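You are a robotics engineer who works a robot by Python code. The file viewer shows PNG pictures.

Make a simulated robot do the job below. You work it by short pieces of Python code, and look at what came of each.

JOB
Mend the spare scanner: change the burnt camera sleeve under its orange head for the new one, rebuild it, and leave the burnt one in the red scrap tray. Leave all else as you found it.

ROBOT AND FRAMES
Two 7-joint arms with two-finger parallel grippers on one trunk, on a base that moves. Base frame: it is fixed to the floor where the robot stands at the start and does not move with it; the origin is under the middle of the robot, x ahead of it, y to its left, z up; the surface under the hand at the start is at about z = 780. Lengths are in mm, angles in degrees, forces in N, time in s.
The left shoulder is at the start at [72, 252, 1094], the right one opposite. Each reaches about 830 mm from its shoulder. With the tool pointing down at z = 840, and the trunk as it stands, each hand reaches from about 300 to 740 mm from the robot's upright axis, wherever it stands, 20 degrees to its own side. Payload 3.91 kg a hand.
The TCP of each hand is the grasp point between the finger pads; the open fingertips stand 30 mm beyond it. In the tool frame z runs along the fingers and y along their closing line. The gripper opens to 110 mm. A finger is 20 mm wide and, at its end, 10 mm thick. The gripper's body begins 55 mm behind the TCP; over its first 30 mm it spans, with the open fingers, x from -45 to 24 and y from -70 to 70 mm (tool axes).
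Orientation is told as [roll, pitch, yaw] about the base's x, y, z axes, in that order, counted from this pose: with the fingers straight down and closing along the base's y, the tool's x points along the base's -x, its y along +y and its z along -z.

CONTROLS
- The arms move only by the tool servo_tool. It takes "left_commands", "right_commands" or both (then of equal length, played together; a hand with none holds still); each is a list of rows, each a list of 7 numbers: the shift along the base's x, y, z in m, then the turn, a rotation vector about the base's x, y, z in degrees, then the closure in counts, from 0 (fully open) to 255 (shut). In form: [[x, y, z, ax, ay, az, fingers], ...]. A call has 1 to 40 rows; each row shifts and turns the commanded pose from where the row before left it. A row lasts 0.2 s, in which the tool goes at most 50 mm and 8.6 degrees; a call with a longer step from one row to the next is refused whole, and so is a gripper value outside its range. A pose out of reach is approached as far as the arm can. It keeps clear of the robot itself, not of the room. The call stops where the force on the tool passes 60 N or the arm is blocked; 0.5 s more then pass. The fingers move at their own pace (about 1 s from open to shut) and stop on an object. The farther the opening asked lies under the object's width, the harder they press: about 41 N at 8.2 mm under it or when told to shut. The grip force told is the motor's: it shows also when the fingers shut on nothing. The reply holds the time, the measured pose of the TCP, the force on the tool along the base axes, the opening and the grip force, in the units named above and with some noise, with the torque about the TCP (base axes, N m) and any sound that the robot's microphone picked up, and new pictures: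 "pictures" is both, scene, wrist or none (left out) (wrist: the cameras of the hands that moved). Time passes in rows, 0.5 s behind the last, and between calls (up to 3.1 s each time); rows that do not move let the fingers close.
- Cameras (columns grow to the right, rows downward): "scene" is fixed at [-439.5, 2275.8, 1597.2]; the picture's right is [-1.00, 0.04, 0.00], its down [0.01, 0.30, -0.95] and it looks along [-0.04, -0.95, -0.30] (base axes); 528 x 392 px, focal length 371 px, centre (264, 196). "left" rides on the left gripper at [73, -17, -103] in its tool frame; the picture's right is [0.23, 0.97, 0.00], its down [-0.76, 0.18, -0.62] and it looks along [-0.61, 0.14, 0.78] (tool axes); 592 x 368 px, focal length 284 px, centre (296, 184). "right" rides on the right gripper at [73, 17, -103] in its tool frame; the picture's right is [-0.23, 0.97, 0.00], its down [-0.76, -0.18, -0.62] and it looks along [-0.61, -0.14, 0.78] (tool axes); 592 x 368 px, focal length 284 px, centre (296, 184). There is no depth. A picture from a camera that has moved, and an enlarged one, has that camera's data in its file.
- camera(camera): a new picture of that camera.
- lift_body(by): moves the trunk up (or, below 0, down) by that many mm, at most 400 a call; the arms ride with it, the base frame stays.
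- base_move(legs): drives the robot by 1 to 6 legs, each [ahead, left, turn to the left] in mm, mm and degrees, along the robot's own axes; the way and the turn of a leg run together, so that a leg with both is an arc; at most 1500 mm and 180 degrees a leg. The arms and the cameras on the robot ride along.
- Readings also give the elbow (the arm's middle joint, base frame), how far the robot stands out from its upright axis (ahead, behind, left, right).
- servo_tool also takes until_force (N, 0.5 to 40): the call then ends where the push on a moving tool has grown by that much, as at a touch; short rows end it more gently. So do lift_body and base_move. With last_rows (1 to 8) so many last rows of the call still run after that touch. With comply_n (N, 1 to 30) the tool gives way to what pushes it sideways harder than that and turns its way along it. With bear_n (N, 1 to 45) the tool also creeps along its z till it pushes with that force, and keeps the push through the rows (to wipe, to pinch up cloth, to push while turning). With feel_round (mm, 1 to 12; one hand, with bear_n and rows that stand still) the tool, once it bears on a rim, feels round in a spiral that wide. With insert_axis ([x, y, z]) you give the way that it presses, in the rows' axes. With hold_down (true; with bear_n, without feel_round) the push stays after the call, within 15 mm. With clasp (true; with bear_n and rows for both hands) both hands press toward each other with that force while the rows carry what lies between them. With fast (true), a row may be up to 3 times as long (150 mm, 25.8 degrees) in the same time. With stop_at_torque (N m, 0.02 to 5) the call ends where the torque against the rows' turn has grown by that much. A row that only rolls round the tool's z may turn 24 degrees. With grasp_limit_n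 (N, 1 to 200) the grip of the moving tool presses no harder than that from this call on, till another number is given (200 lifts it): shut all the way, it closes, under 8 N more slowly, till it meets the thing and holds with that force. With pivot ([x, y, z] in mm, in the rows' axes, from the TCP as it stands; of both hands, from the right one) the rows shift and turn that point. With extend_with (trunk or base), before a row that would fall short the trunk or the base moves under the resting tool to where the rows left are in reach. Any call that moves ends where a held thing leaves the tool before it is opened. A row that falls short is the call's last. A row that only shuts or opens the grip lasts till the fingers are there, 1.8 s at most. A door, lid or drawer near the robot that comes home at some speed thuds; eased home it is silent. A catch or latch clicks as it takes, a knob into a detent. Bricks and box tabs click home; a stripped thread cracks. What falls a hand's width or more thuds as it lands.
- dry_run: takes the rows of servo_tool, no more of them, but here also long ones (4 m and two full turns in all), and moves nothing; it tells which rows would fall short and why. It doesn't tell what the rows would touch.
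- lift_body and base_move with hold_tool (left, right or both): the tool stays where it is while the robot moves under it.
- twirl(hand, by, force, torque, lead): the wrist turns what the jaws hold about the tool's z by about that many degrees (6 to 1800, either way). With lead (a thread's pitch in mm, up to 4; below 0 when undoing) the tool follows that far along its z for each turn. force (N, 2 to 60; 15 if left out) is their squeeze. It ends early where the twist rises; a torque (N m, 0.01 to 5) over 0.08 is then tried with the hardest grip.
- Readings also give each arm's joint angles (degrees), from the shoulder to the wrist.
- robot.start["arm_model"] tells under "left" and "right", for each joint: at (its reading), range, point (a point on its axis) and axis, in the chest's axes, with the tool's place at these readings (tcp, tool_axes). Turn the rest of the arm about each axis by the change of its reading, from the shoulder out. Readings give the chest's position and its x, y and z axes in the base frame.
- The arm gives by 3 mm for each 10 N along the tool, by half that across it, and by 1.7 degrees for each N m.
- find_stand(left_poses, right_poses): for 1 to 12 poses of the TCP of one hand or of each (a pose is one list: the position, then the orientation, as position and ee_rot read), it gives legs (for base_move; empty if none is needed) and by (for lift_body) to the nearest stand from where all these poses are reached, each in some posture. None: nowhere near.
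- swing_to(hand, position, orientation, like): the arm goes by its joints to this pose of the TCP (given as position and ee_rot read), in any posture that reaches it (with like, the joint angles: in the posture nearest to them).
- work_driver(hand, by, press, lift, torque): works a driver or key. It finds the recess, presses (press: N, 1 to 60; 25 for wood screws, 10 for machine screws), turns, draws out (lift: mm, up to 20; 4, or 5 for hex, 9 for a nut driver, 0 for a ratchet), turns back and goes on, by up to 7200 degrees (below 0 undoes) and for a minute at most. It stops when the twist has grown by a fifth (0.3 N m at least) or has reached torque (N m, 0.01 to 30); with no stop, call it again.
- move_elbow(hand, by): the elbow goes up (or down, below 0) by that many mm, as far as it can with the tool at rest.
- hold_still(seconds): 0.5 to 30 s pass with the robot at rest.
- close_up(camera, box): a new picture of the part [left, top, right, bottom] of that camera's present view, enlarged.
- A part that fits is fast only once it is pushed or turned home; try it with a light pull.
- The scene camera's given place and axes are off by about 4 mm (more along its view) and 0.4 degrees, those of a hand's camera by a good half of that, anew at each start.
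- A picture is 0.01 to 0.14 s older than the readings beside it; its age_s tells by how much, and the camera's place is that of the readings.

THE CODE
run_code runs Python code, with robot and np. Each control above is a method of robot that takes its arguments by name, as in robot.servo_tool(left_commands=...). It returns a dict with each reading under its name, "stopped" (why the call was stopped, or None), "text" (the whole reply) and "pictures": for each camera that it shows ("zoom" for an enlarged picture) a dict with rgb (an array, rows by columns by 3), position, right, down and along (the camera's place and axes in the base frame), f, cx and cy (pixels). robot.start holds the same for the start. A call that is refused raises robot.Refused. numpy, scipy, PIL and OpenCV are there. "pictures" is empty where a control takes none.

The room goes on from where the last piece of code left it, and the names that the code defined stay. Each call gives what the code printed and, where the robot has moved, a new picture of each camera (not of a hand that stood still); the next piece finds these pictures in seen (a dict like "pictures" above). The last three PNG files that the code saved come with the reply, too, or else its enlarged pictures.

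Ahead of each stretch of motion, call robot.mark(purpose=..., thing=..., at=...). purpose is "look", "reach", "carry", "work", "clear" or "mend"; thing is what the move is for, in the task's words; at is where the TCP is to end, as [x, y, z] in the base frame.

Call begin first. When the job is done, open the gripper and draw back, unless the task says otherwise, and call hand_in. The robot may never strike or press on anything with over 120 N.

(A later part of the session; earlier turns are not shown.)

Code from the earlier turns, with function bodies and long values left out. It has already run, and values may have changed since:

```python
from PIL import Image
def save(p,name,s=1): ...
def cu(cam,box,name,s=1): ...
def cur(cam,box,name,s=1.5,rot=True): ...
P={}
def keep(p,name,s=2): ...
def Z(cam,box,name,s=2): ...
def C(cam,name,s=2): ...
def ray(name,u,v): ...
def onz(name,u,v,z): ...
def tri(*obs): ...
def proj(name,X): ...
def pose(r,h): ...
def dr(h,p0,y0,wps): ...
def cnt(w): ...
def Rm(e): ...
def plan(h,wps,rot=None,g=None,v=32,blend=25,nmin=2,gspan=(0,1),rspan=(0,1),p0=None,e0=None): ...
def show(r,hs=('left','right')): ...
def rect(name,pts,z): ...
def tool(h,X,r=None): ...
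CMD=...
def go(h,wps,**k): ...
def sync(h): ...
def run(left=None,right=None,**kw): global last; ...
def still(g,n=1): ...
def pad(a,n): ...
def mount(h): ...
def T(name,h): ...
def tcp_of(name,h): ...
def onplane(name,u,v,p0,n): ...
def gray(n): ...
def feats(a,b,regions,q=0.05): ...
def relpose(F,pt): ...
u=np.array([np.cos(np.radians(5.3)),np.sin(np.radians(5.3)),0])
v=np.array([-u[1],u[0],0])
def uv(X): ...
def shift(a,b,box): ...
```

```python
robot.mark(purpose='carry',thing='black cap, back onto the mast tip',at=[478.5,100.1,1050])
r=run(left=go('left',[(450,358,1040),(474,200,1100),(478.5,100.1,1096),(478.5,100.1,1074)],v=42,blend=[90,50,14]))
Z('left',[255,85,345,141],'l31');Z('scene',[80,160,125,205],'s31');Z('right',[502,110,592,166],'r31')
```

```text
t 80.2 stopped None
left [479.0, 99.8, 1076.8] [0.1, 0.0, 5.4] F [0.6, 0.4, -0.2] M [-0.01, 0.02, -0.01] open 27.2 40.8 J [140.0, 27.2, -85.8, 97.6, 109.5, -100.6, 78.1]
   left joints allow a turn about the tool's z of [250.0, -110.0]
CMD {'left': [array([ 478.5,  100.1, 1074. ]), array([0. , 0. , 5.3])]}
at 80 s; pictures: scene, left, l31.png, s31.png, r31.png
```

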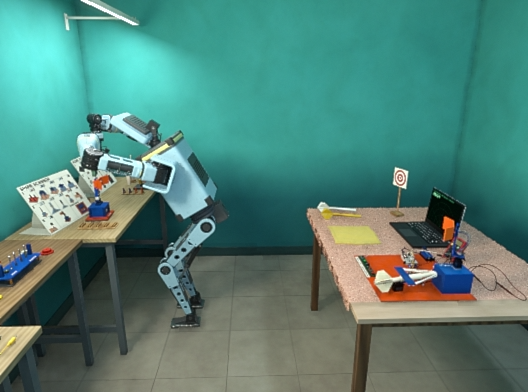

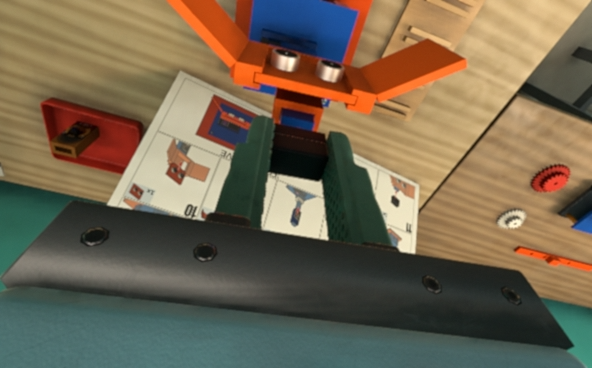

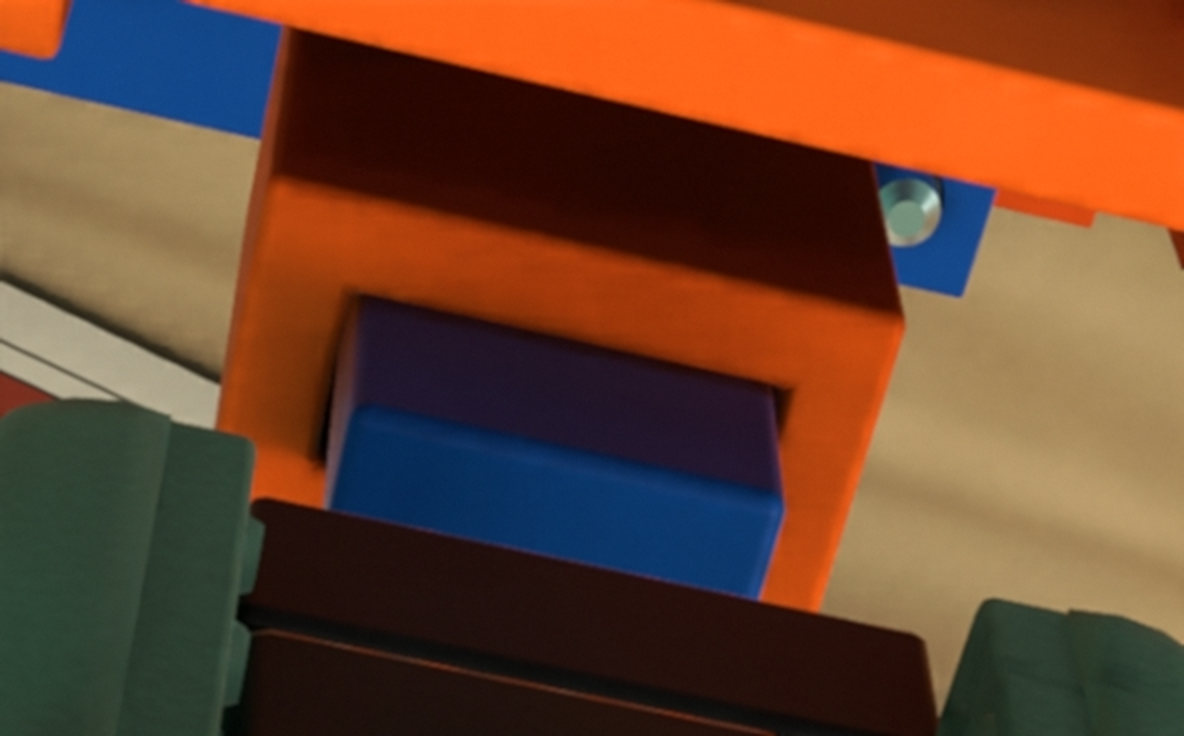

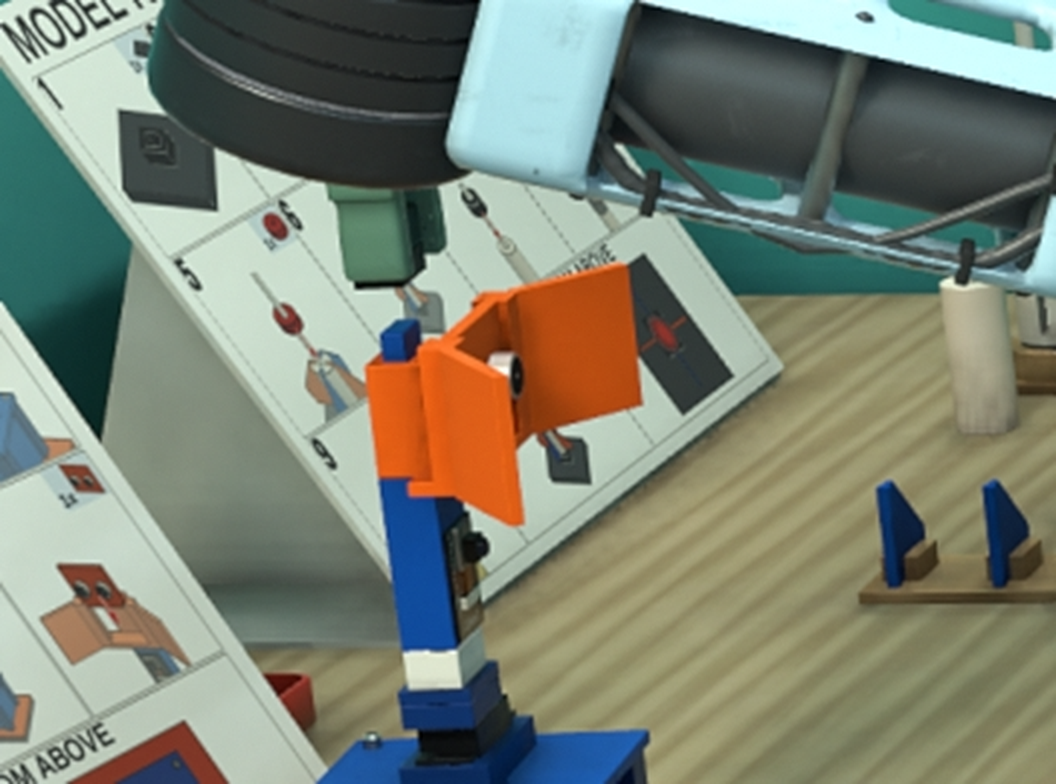

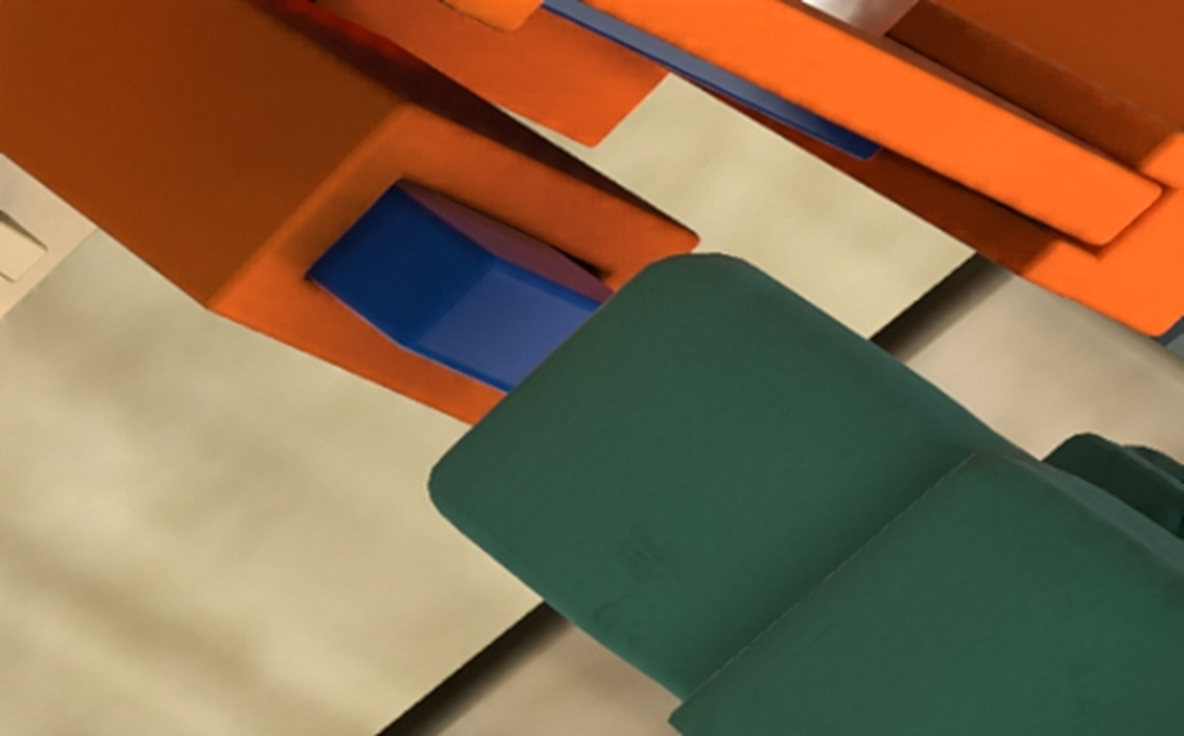

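```python
print(tcp_of('l31','left'))
for n,cp,mp,zs in (('l31',[(256,496),(922,636)],[(353,403),(786,496)],(-49,-50)),('l6',[(256,477),(933,618)],[(362,340),(790,430)],(-53,-54))):
    t=T(n,'left');c=np.array([onz(t,*p,-34) for p in cp]);print(n,'cap',c.mean(0),np.linalg.norm(c[1]-c[0]))
    for z in zs:
        m=np.array([onz(t,*p,z) for p in mp]);print('  mast',m.mean(0),np.linalg.norm(m[1]-m[0]))
ims=[]
for n in ('s2','s5','s31'):
    im=Image.fromarray(np.asarray(P[n]['rgb']).astype(np.uint8)).crop((165,125,225,200)).resize((480,600),Image.BICUBIC);ims.append(np.array(im))
Image.fromarray(np.hstack(ims)).save('a.png')
for z in (1016,1026,1041.5,1045.5): print(z,(proj('s2',np.array([479,100,z])+u*8+v*14)/2-[165,125])*8)
```

```text
(array([ 478.01,  100.11, 1076.71]), array([0.17, 0.11, 5.26]))
l31 cap [ -4.06   1.3  -34.  ] 27.764446176697874
  mast [ -1.82   1.01 -49.  ] 19.590211917588526
  mast [ -1.36   1.13 -50.  ] 19.719094890730556
l6 cap [ -4.91   1.32 -34.  ] 28.113997904402286
  mast [ -3.05   1.04 -53.  ] 19.616463220549555
  mast [ -2.6    1.16 -54.  ] 19.74220977965564
1016 [133.98 439.26]
1026 [117.49 325.57]
1041.5 [ 91.84 148.73]
1045.5 [ 85.2  102.97]
at 80 s; pictures: a.png
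```

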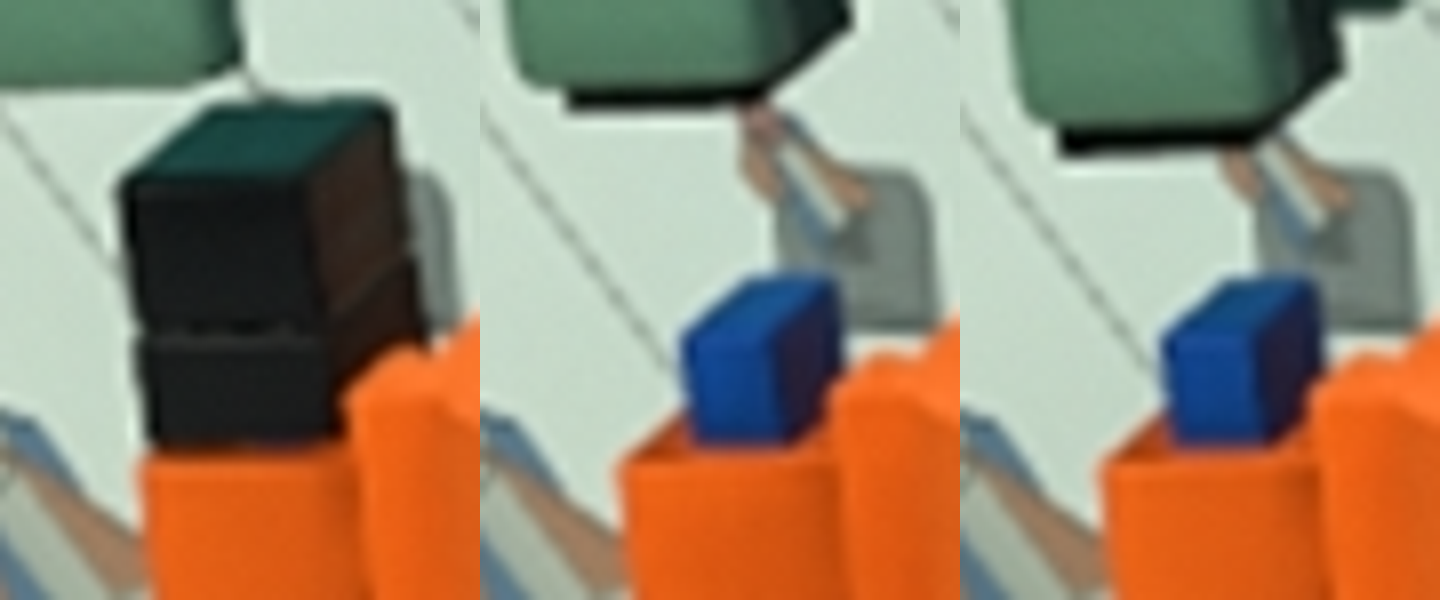

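```python
r=run(left=go('left',[(477.6,99.9,1067),(477.6,99.9,1046)],v=2.6,blend=1),until_force=3)
Z('left',[200,110,400,240],'l32');Z('scene',[80,160,125,205],'s32');Z('left',[255,85,345,141],'l32b')
```

```text
t 83.1 stopped stopped in row 12 (left hand): the force on the tool changed by as much as was asked; the commanded pose now lies on the row's line, as far along as the tool got
left [478.1, 99.3, 1050.8] [0.1, 0.0, 5.3] F [0.0, 0.4, 0.4] M [0.02, -0.01, 0.0] open 27.2 40.8 J [137.6, 27.9, -86.7, 99.9, 107.3, -98.6, 78.9]
   left joints allow a turn about the tool's z of [250.0, -110.0]
   stopped in row 12 (left hand) the force on the tool changed by as much as was asked; the commanded pose now lies on the row's line, as far along as the tool got
CMD {'left': [array([ 478.1,   99.3, 1050.8]), array([0.1, 0. , 5.3])]}
at 83 s; pictures: scene, left, l32.png, s32.png, l32b.png
```

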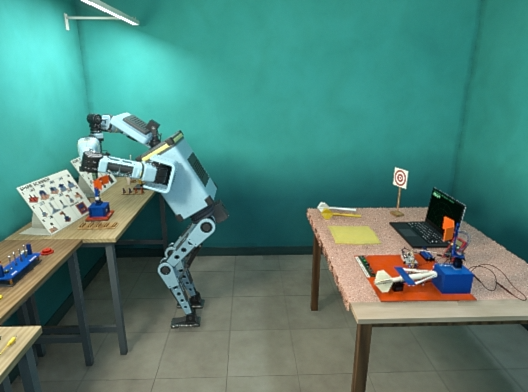

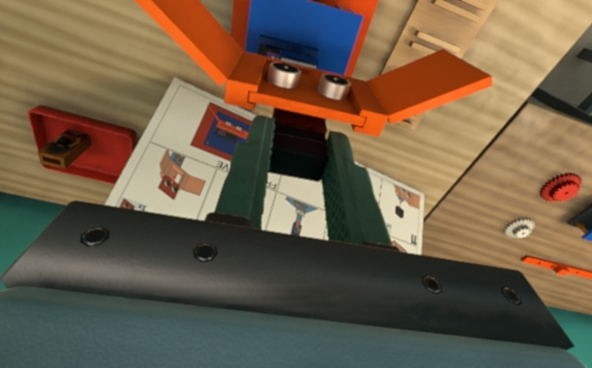

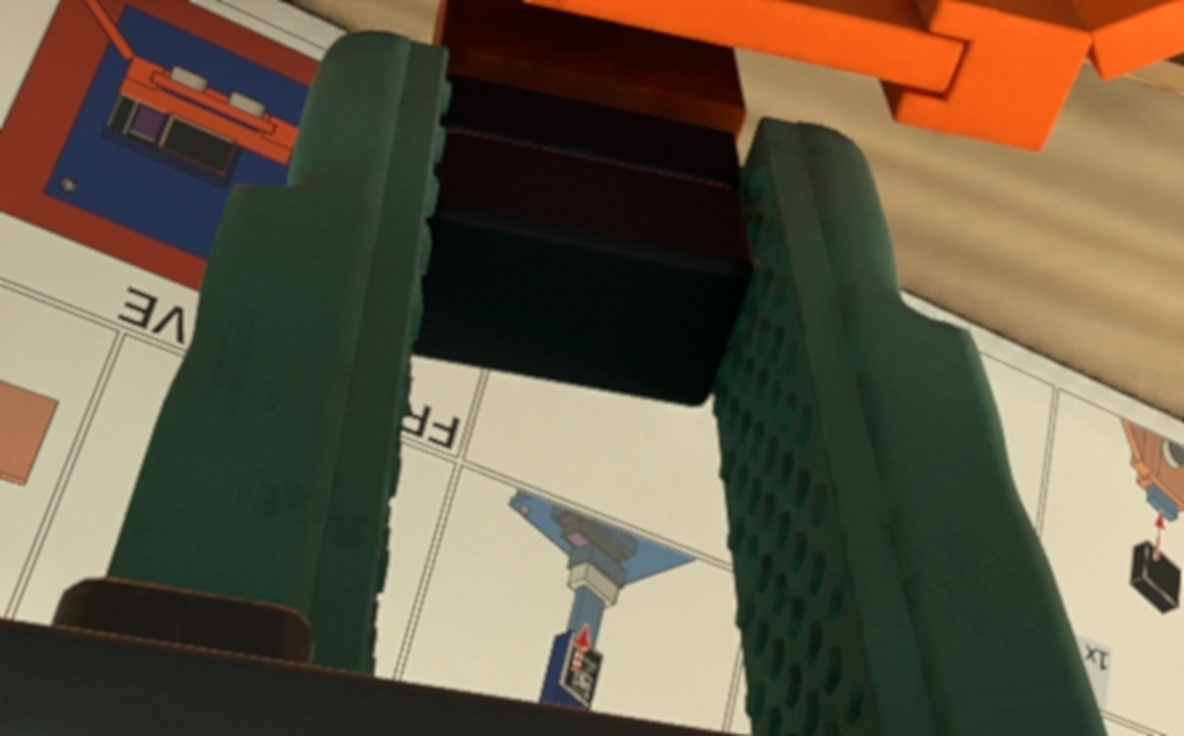

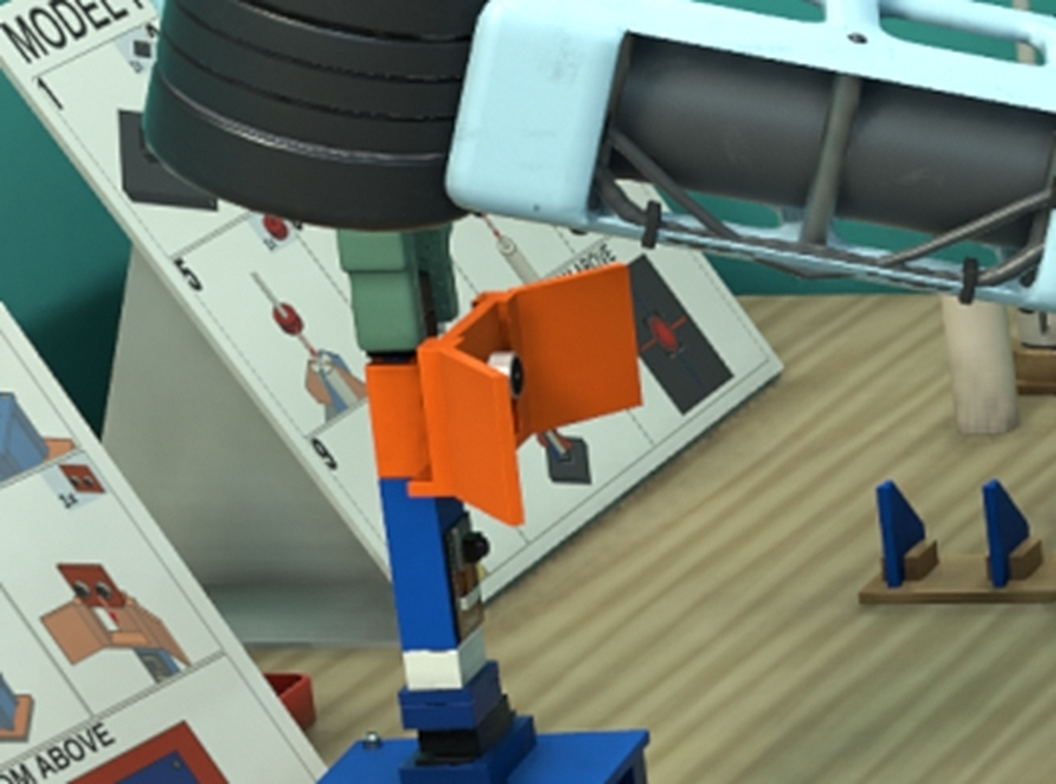

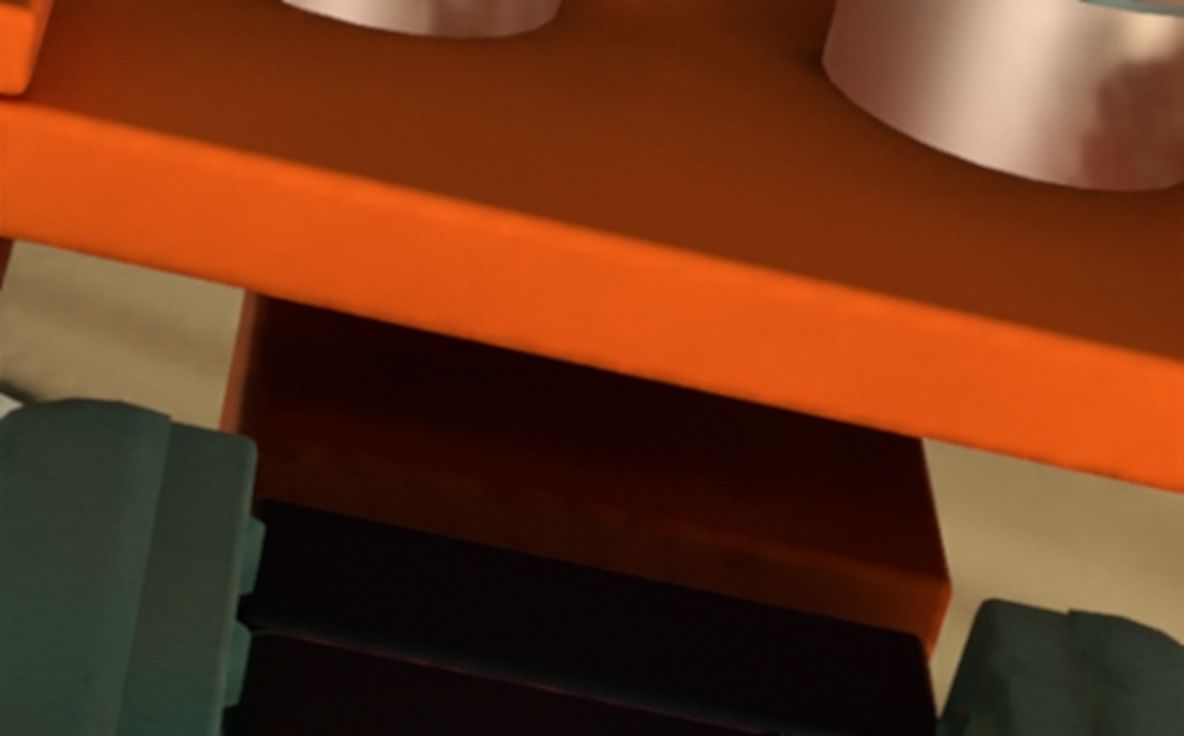

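```python
robot.mark(purpose='work',thing='black cap, pressed home',at=[478.1,99.6,1049])
r=run(left=[[0,0,-0.0012,0,0,0,255]]*7,until_force=16)
print(r['text'])
Z('left',[200,110,400,240],'l33');Z('scene',[80,160,125,205],'s33');Z('left',[255,85,345,141],'l33b')
```

```text
t 84.7 stopped None
left [476.7, 99.5, 1051.7] [0.1, -0.3, 5.2] F [1.2, 1.4, 14.4] M [0.1, 0.02, 0.0] open 27.2 41.0 J [137.4, 28.0, -86.6, 100.2, 106.9, -98.4, 79.1]
   left joints allow a turn about the tool's z of [250.0, -110.0]
   heard snap
CMD {'left': [array([ 478.1,   99.3, 1042.4]), array([0.1, 0. , 5.3])]}
time_s: 84.7
left_position: [476.7, 99.5, 1051.7]
left_ee_rot: [0.1, -0.3, 5.2]
left_force: [1.2, 1.4, 14.4]
left_moment: [0.1, 0.02, 0.0]
left_opening: 27.2
left_finger_force: 41.0
left_joint angles: [137.4, 28.0, -86.6, 100.2, 106.9, -98.4, 79.1]
left_elbow: [365.6, 383.1, 1187.1]
right_position: [532.8, -135.5, 1160.0]
right_ee_rot: [0.2, -0.3, 40.1]
right_force: [-0.4, 0.0, -0.7]
right_moment: [0.0, -0.03, 0.0]
right_opening: 51.8
right_finger_force: 0.1
right_joint angles: [144.8, 24.0, -82.7, 76.5, -70.9, 111.0, -162.5]
right_elbow: [358.4, -358.9, 1229.5]
left joints allow a turn about the tool's z of: [250.0, -110.0]
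trunk travel left (down, up): [-358.0, 156.0]
robot x, y, heading: [0.2, -1.0, -0.1]
stands out: [587.0, 305.0, 444.0, 432.0]
chest position: [53.7, 0.5, 1104.5]
chest axes: [[0.8647, 0.0, -0.5023], [0.0, 1.0, 0.0], [0.5023, 0.0, 0.8647]]
heard: snap
at 85 s; pictures: scene, l33.png, s33.png, l33b.png
```

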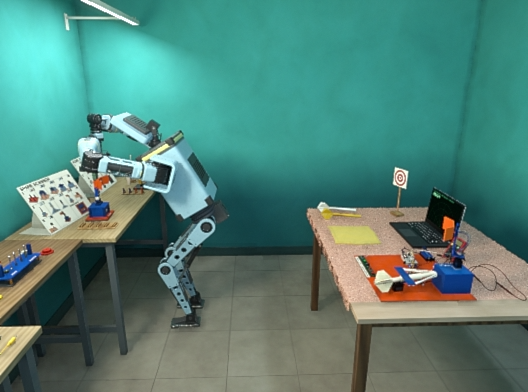

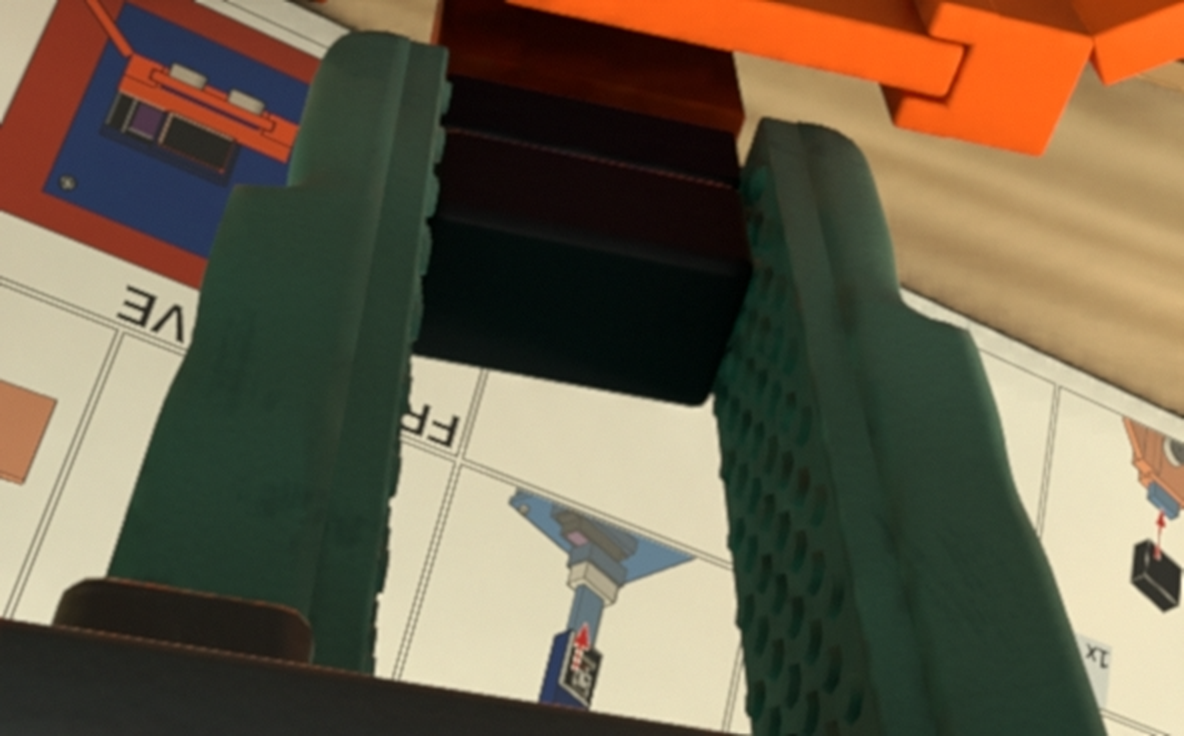

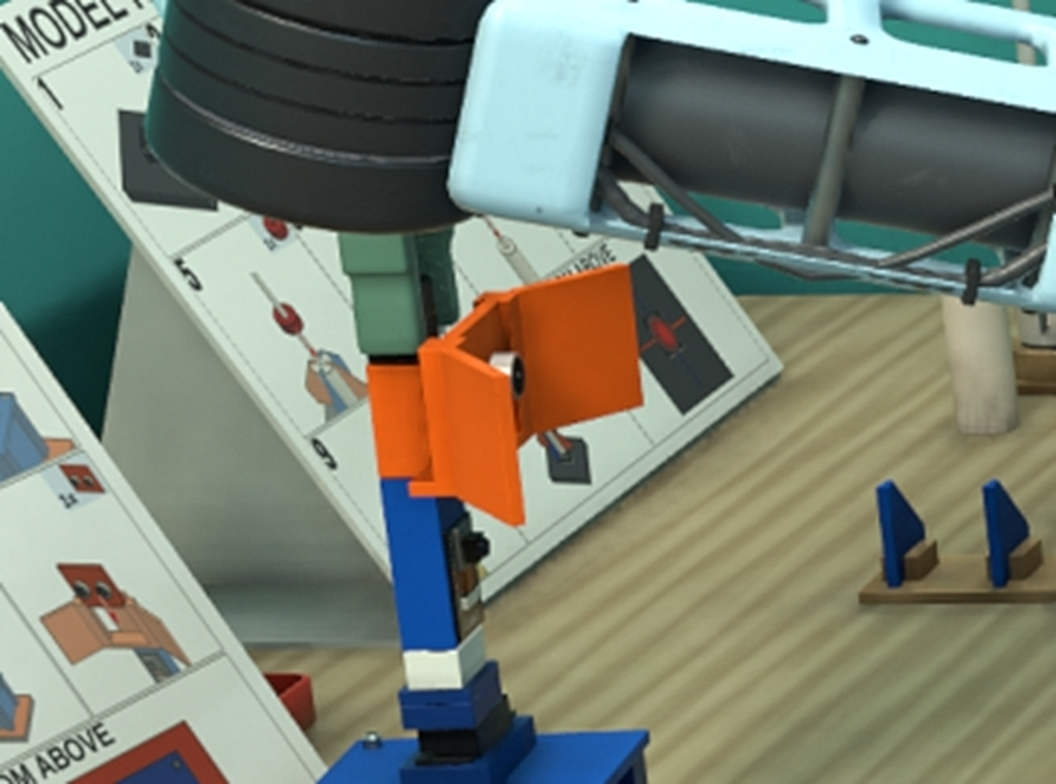

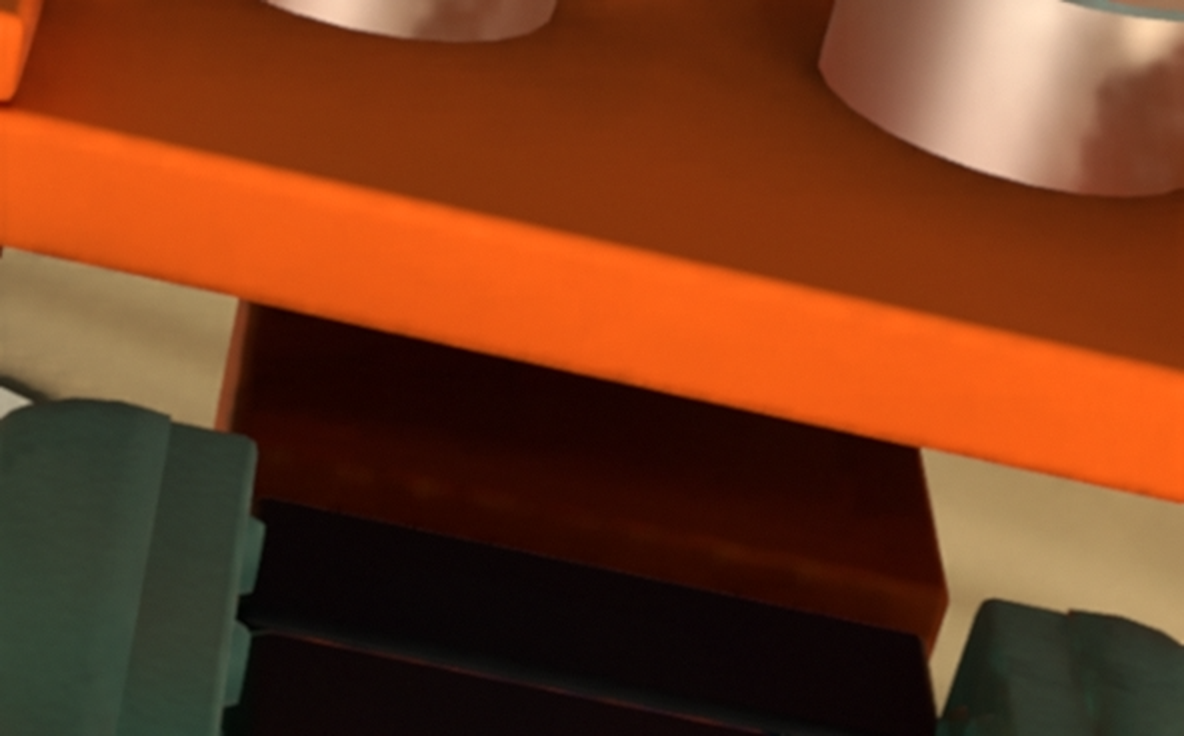

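```python
robot.mark(purpose='work',thing='black cap, checked with a light pull',at=[478.1,99.6,1051])
r=run(left=[[0,0,0.0008,0,0,0,255]]*2)
fz=r['left_force'][2]
if fz>3:
    d=min((fz+2)/1.9,7.3)
    r=run(left=[[0,0,d*k/1000,0,0,0,255] for k in (0.35,0.3,0.2,0.1,0.05)]+still(255,3))
Z('left',[255,85,345,141],'l34b');
```

```text
t 85.2 stopped None
left [476.8, 99.5, 1051.7] [0.1, -0.3, 5.2] F [-0.2, 0.8, 11.9] M [0.12, 0.0, 0.0] open 27.2 41.0 J [137.4, 28.0, -86.6, 100.1, 106.9, -98.5, 79.1]
   left joints allow a turn about the tool's z of [250.0, -110.0]
CMD {'left': [array([ 478.1,   99.3, 1044. ]), array([0.1, 0. , 5.3])]}
t 86.9 stopped None
left [478.8, 100.6, 1050.8] [0.1, 0.1, 5.2] F [-0.7, -0.3, -5.9] M [0.0, 0.06, 0.04] open 27.2 40.8 J [137.4, 27.9, -86.5, 99.9, 107.1, -98.7, 79.0]
   left_mean force [0.32, -0.31, -5.83]
   right_mean force [0.41, -0.44, 0.27]
   left joints allow a turn about the tool's z of [250.0, -110.0]
CMD {'left': [array([ 478.1,   99.3, 1051.3]), array([0.1, 0. , 5.3])]}
at 87 s; pictures: scene, l34b.png
```

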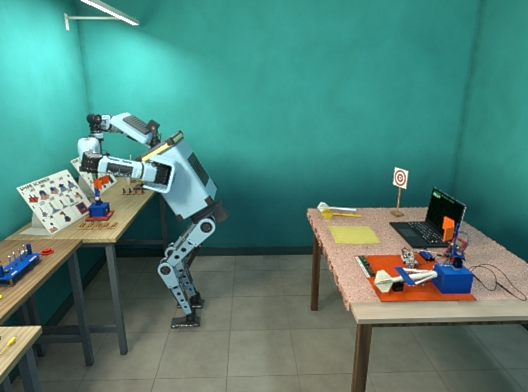

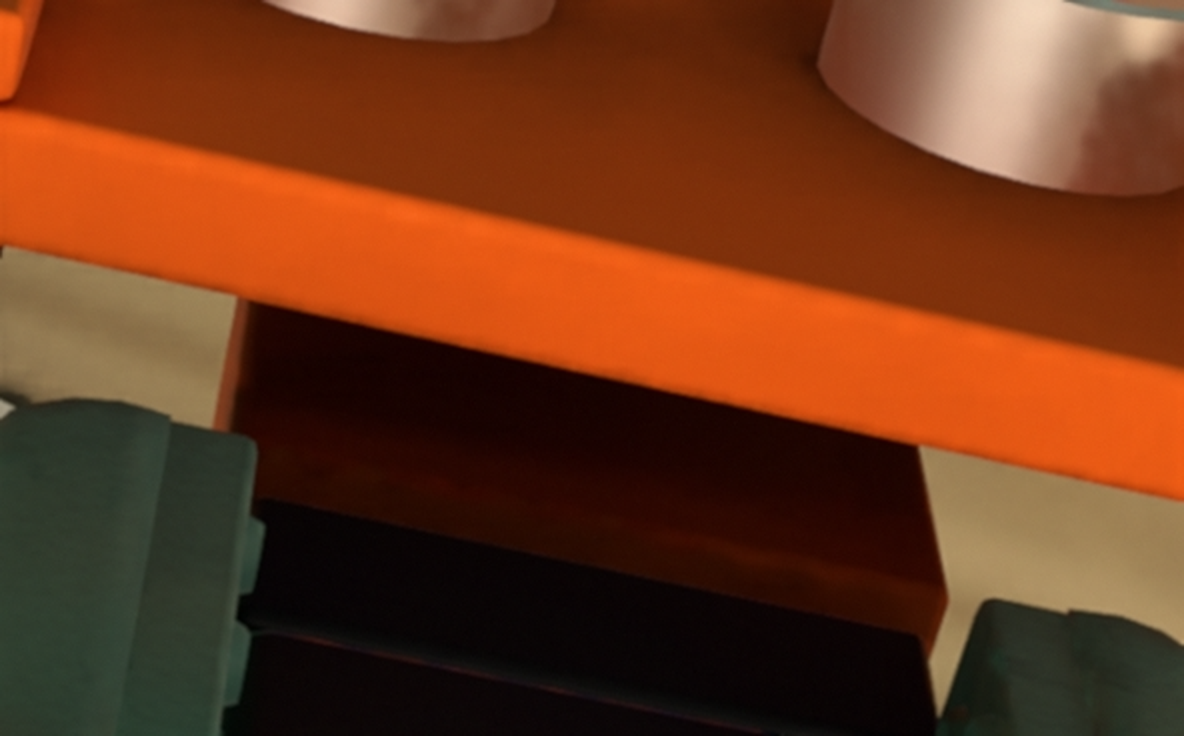

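```python
robot.mark(purpose='clear',thing='black cap and spare scanner',at=[470,205,1125])
r=run(left=[[0,0,-0.0022,0,0,0,255]]+still(cnt(50),1))
r=run(left=go('left',[(478.5,99.5,1116),(470,205,1122)],g=0,v=30,blend=28,gspan=(0.25,1)),right=still(0,1))
Z('scene',[80,168,125,225],'s35');Z('right',[432,55,592,175],'r35');Z('right',[185,70,315,165],'r36')
```

```text
t 87.7 stopped None
left [478.6, 100.4, 1050.3] [0.0, -0.1, 5.2] F [0.5, 0.2, -0.5] M [0.01, -0.02, -0.02] open 50.1 0.0 J [137.3, 28.0, -86.5, 100.1, 106.9, -98.5, 79.1]
   left joints allow a turn about the tool's z of [250.0, -110.0]
CMD {'left': [array([ 478.1,   99.3, 1049.1]), array([0.1, 0. , 5.3])]}
t 89.8 stopped None
left [468.8, 204.2, 1124.2] [-0.1, -0.2, 5.2] F [-0.1, 0.2, 0.1] M [0.02, 0.0, 0.03] open 110.2 0.0 J [146.6, 41.8, -86.3, 100.5, 113.9, -106.4, 68.0]
right [533.6, -136.4, 1159.6] [0.2, -0.3, 40.1] F [0.0, 0.2, 0.3] M [0.02, 0.04, 0.01] open 110.0 0.1 J [145.0, 24.0, -82.7, 76.4, -70.8, 111.1, -162.5]
   left joints allow a turn about the tool's z of [240.0, -110.0]
   right joints allow a turn about the tool's z of [350.0, -10.0]
CMD {'left': [array([ 470.,  205., 1122.]), array([0.1, 0. , 5.3])], 'right': [array([ 535., -135., 1160.]), array([ 0.,  0., 40.])]}
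at 90 s; pictures: scene, right, left, s35.png, r35.png, r36.png
```

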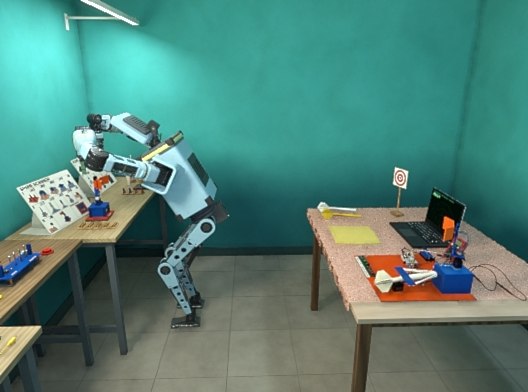

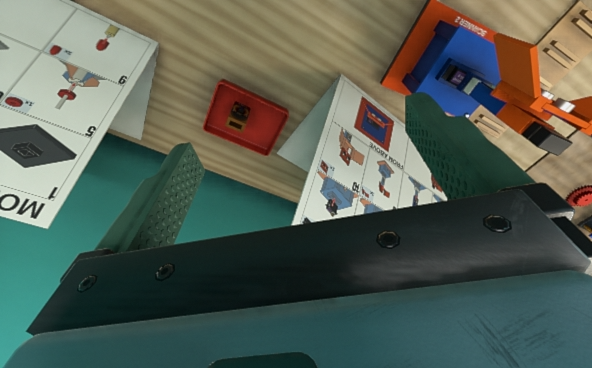

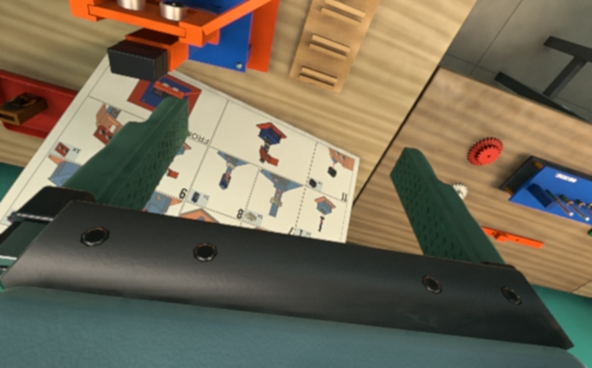

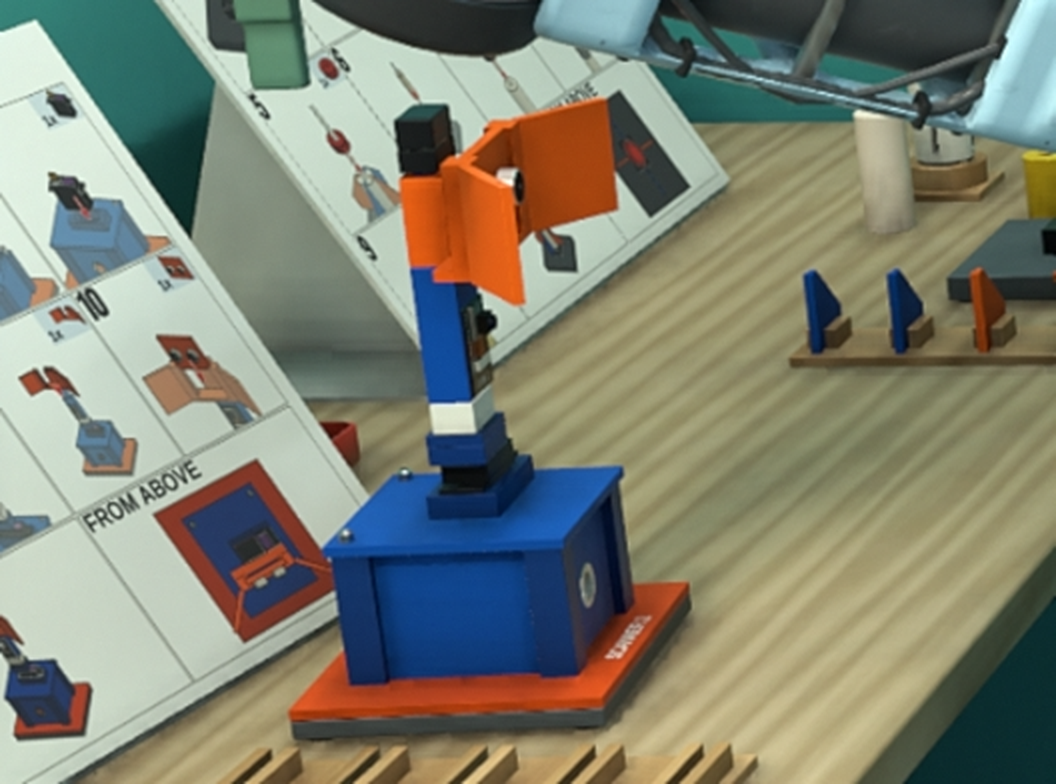

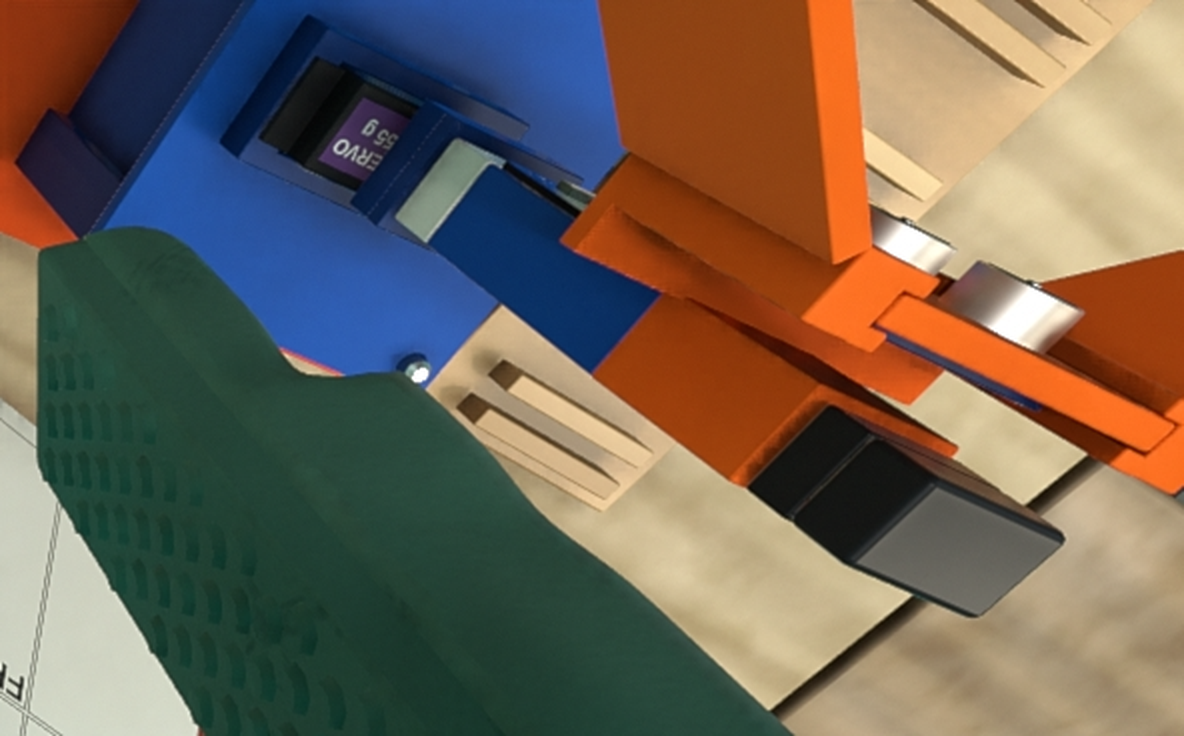

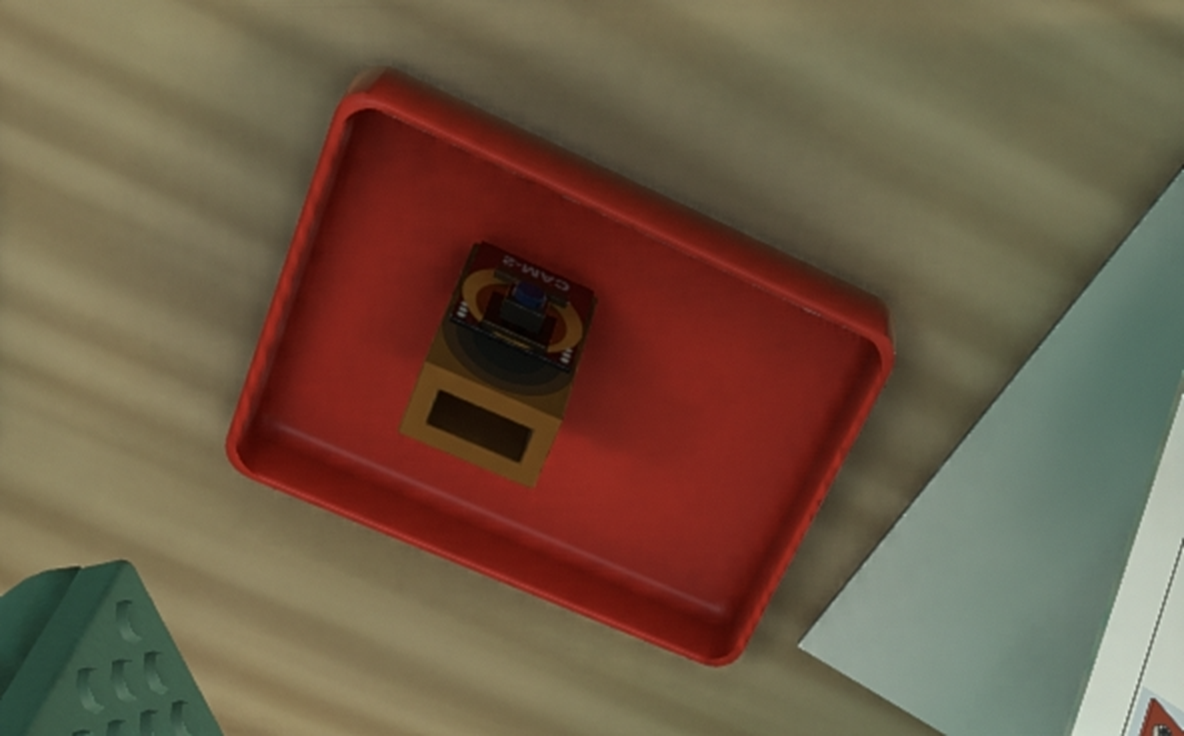

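Request:
hand_in()

```text
Handed in.
```

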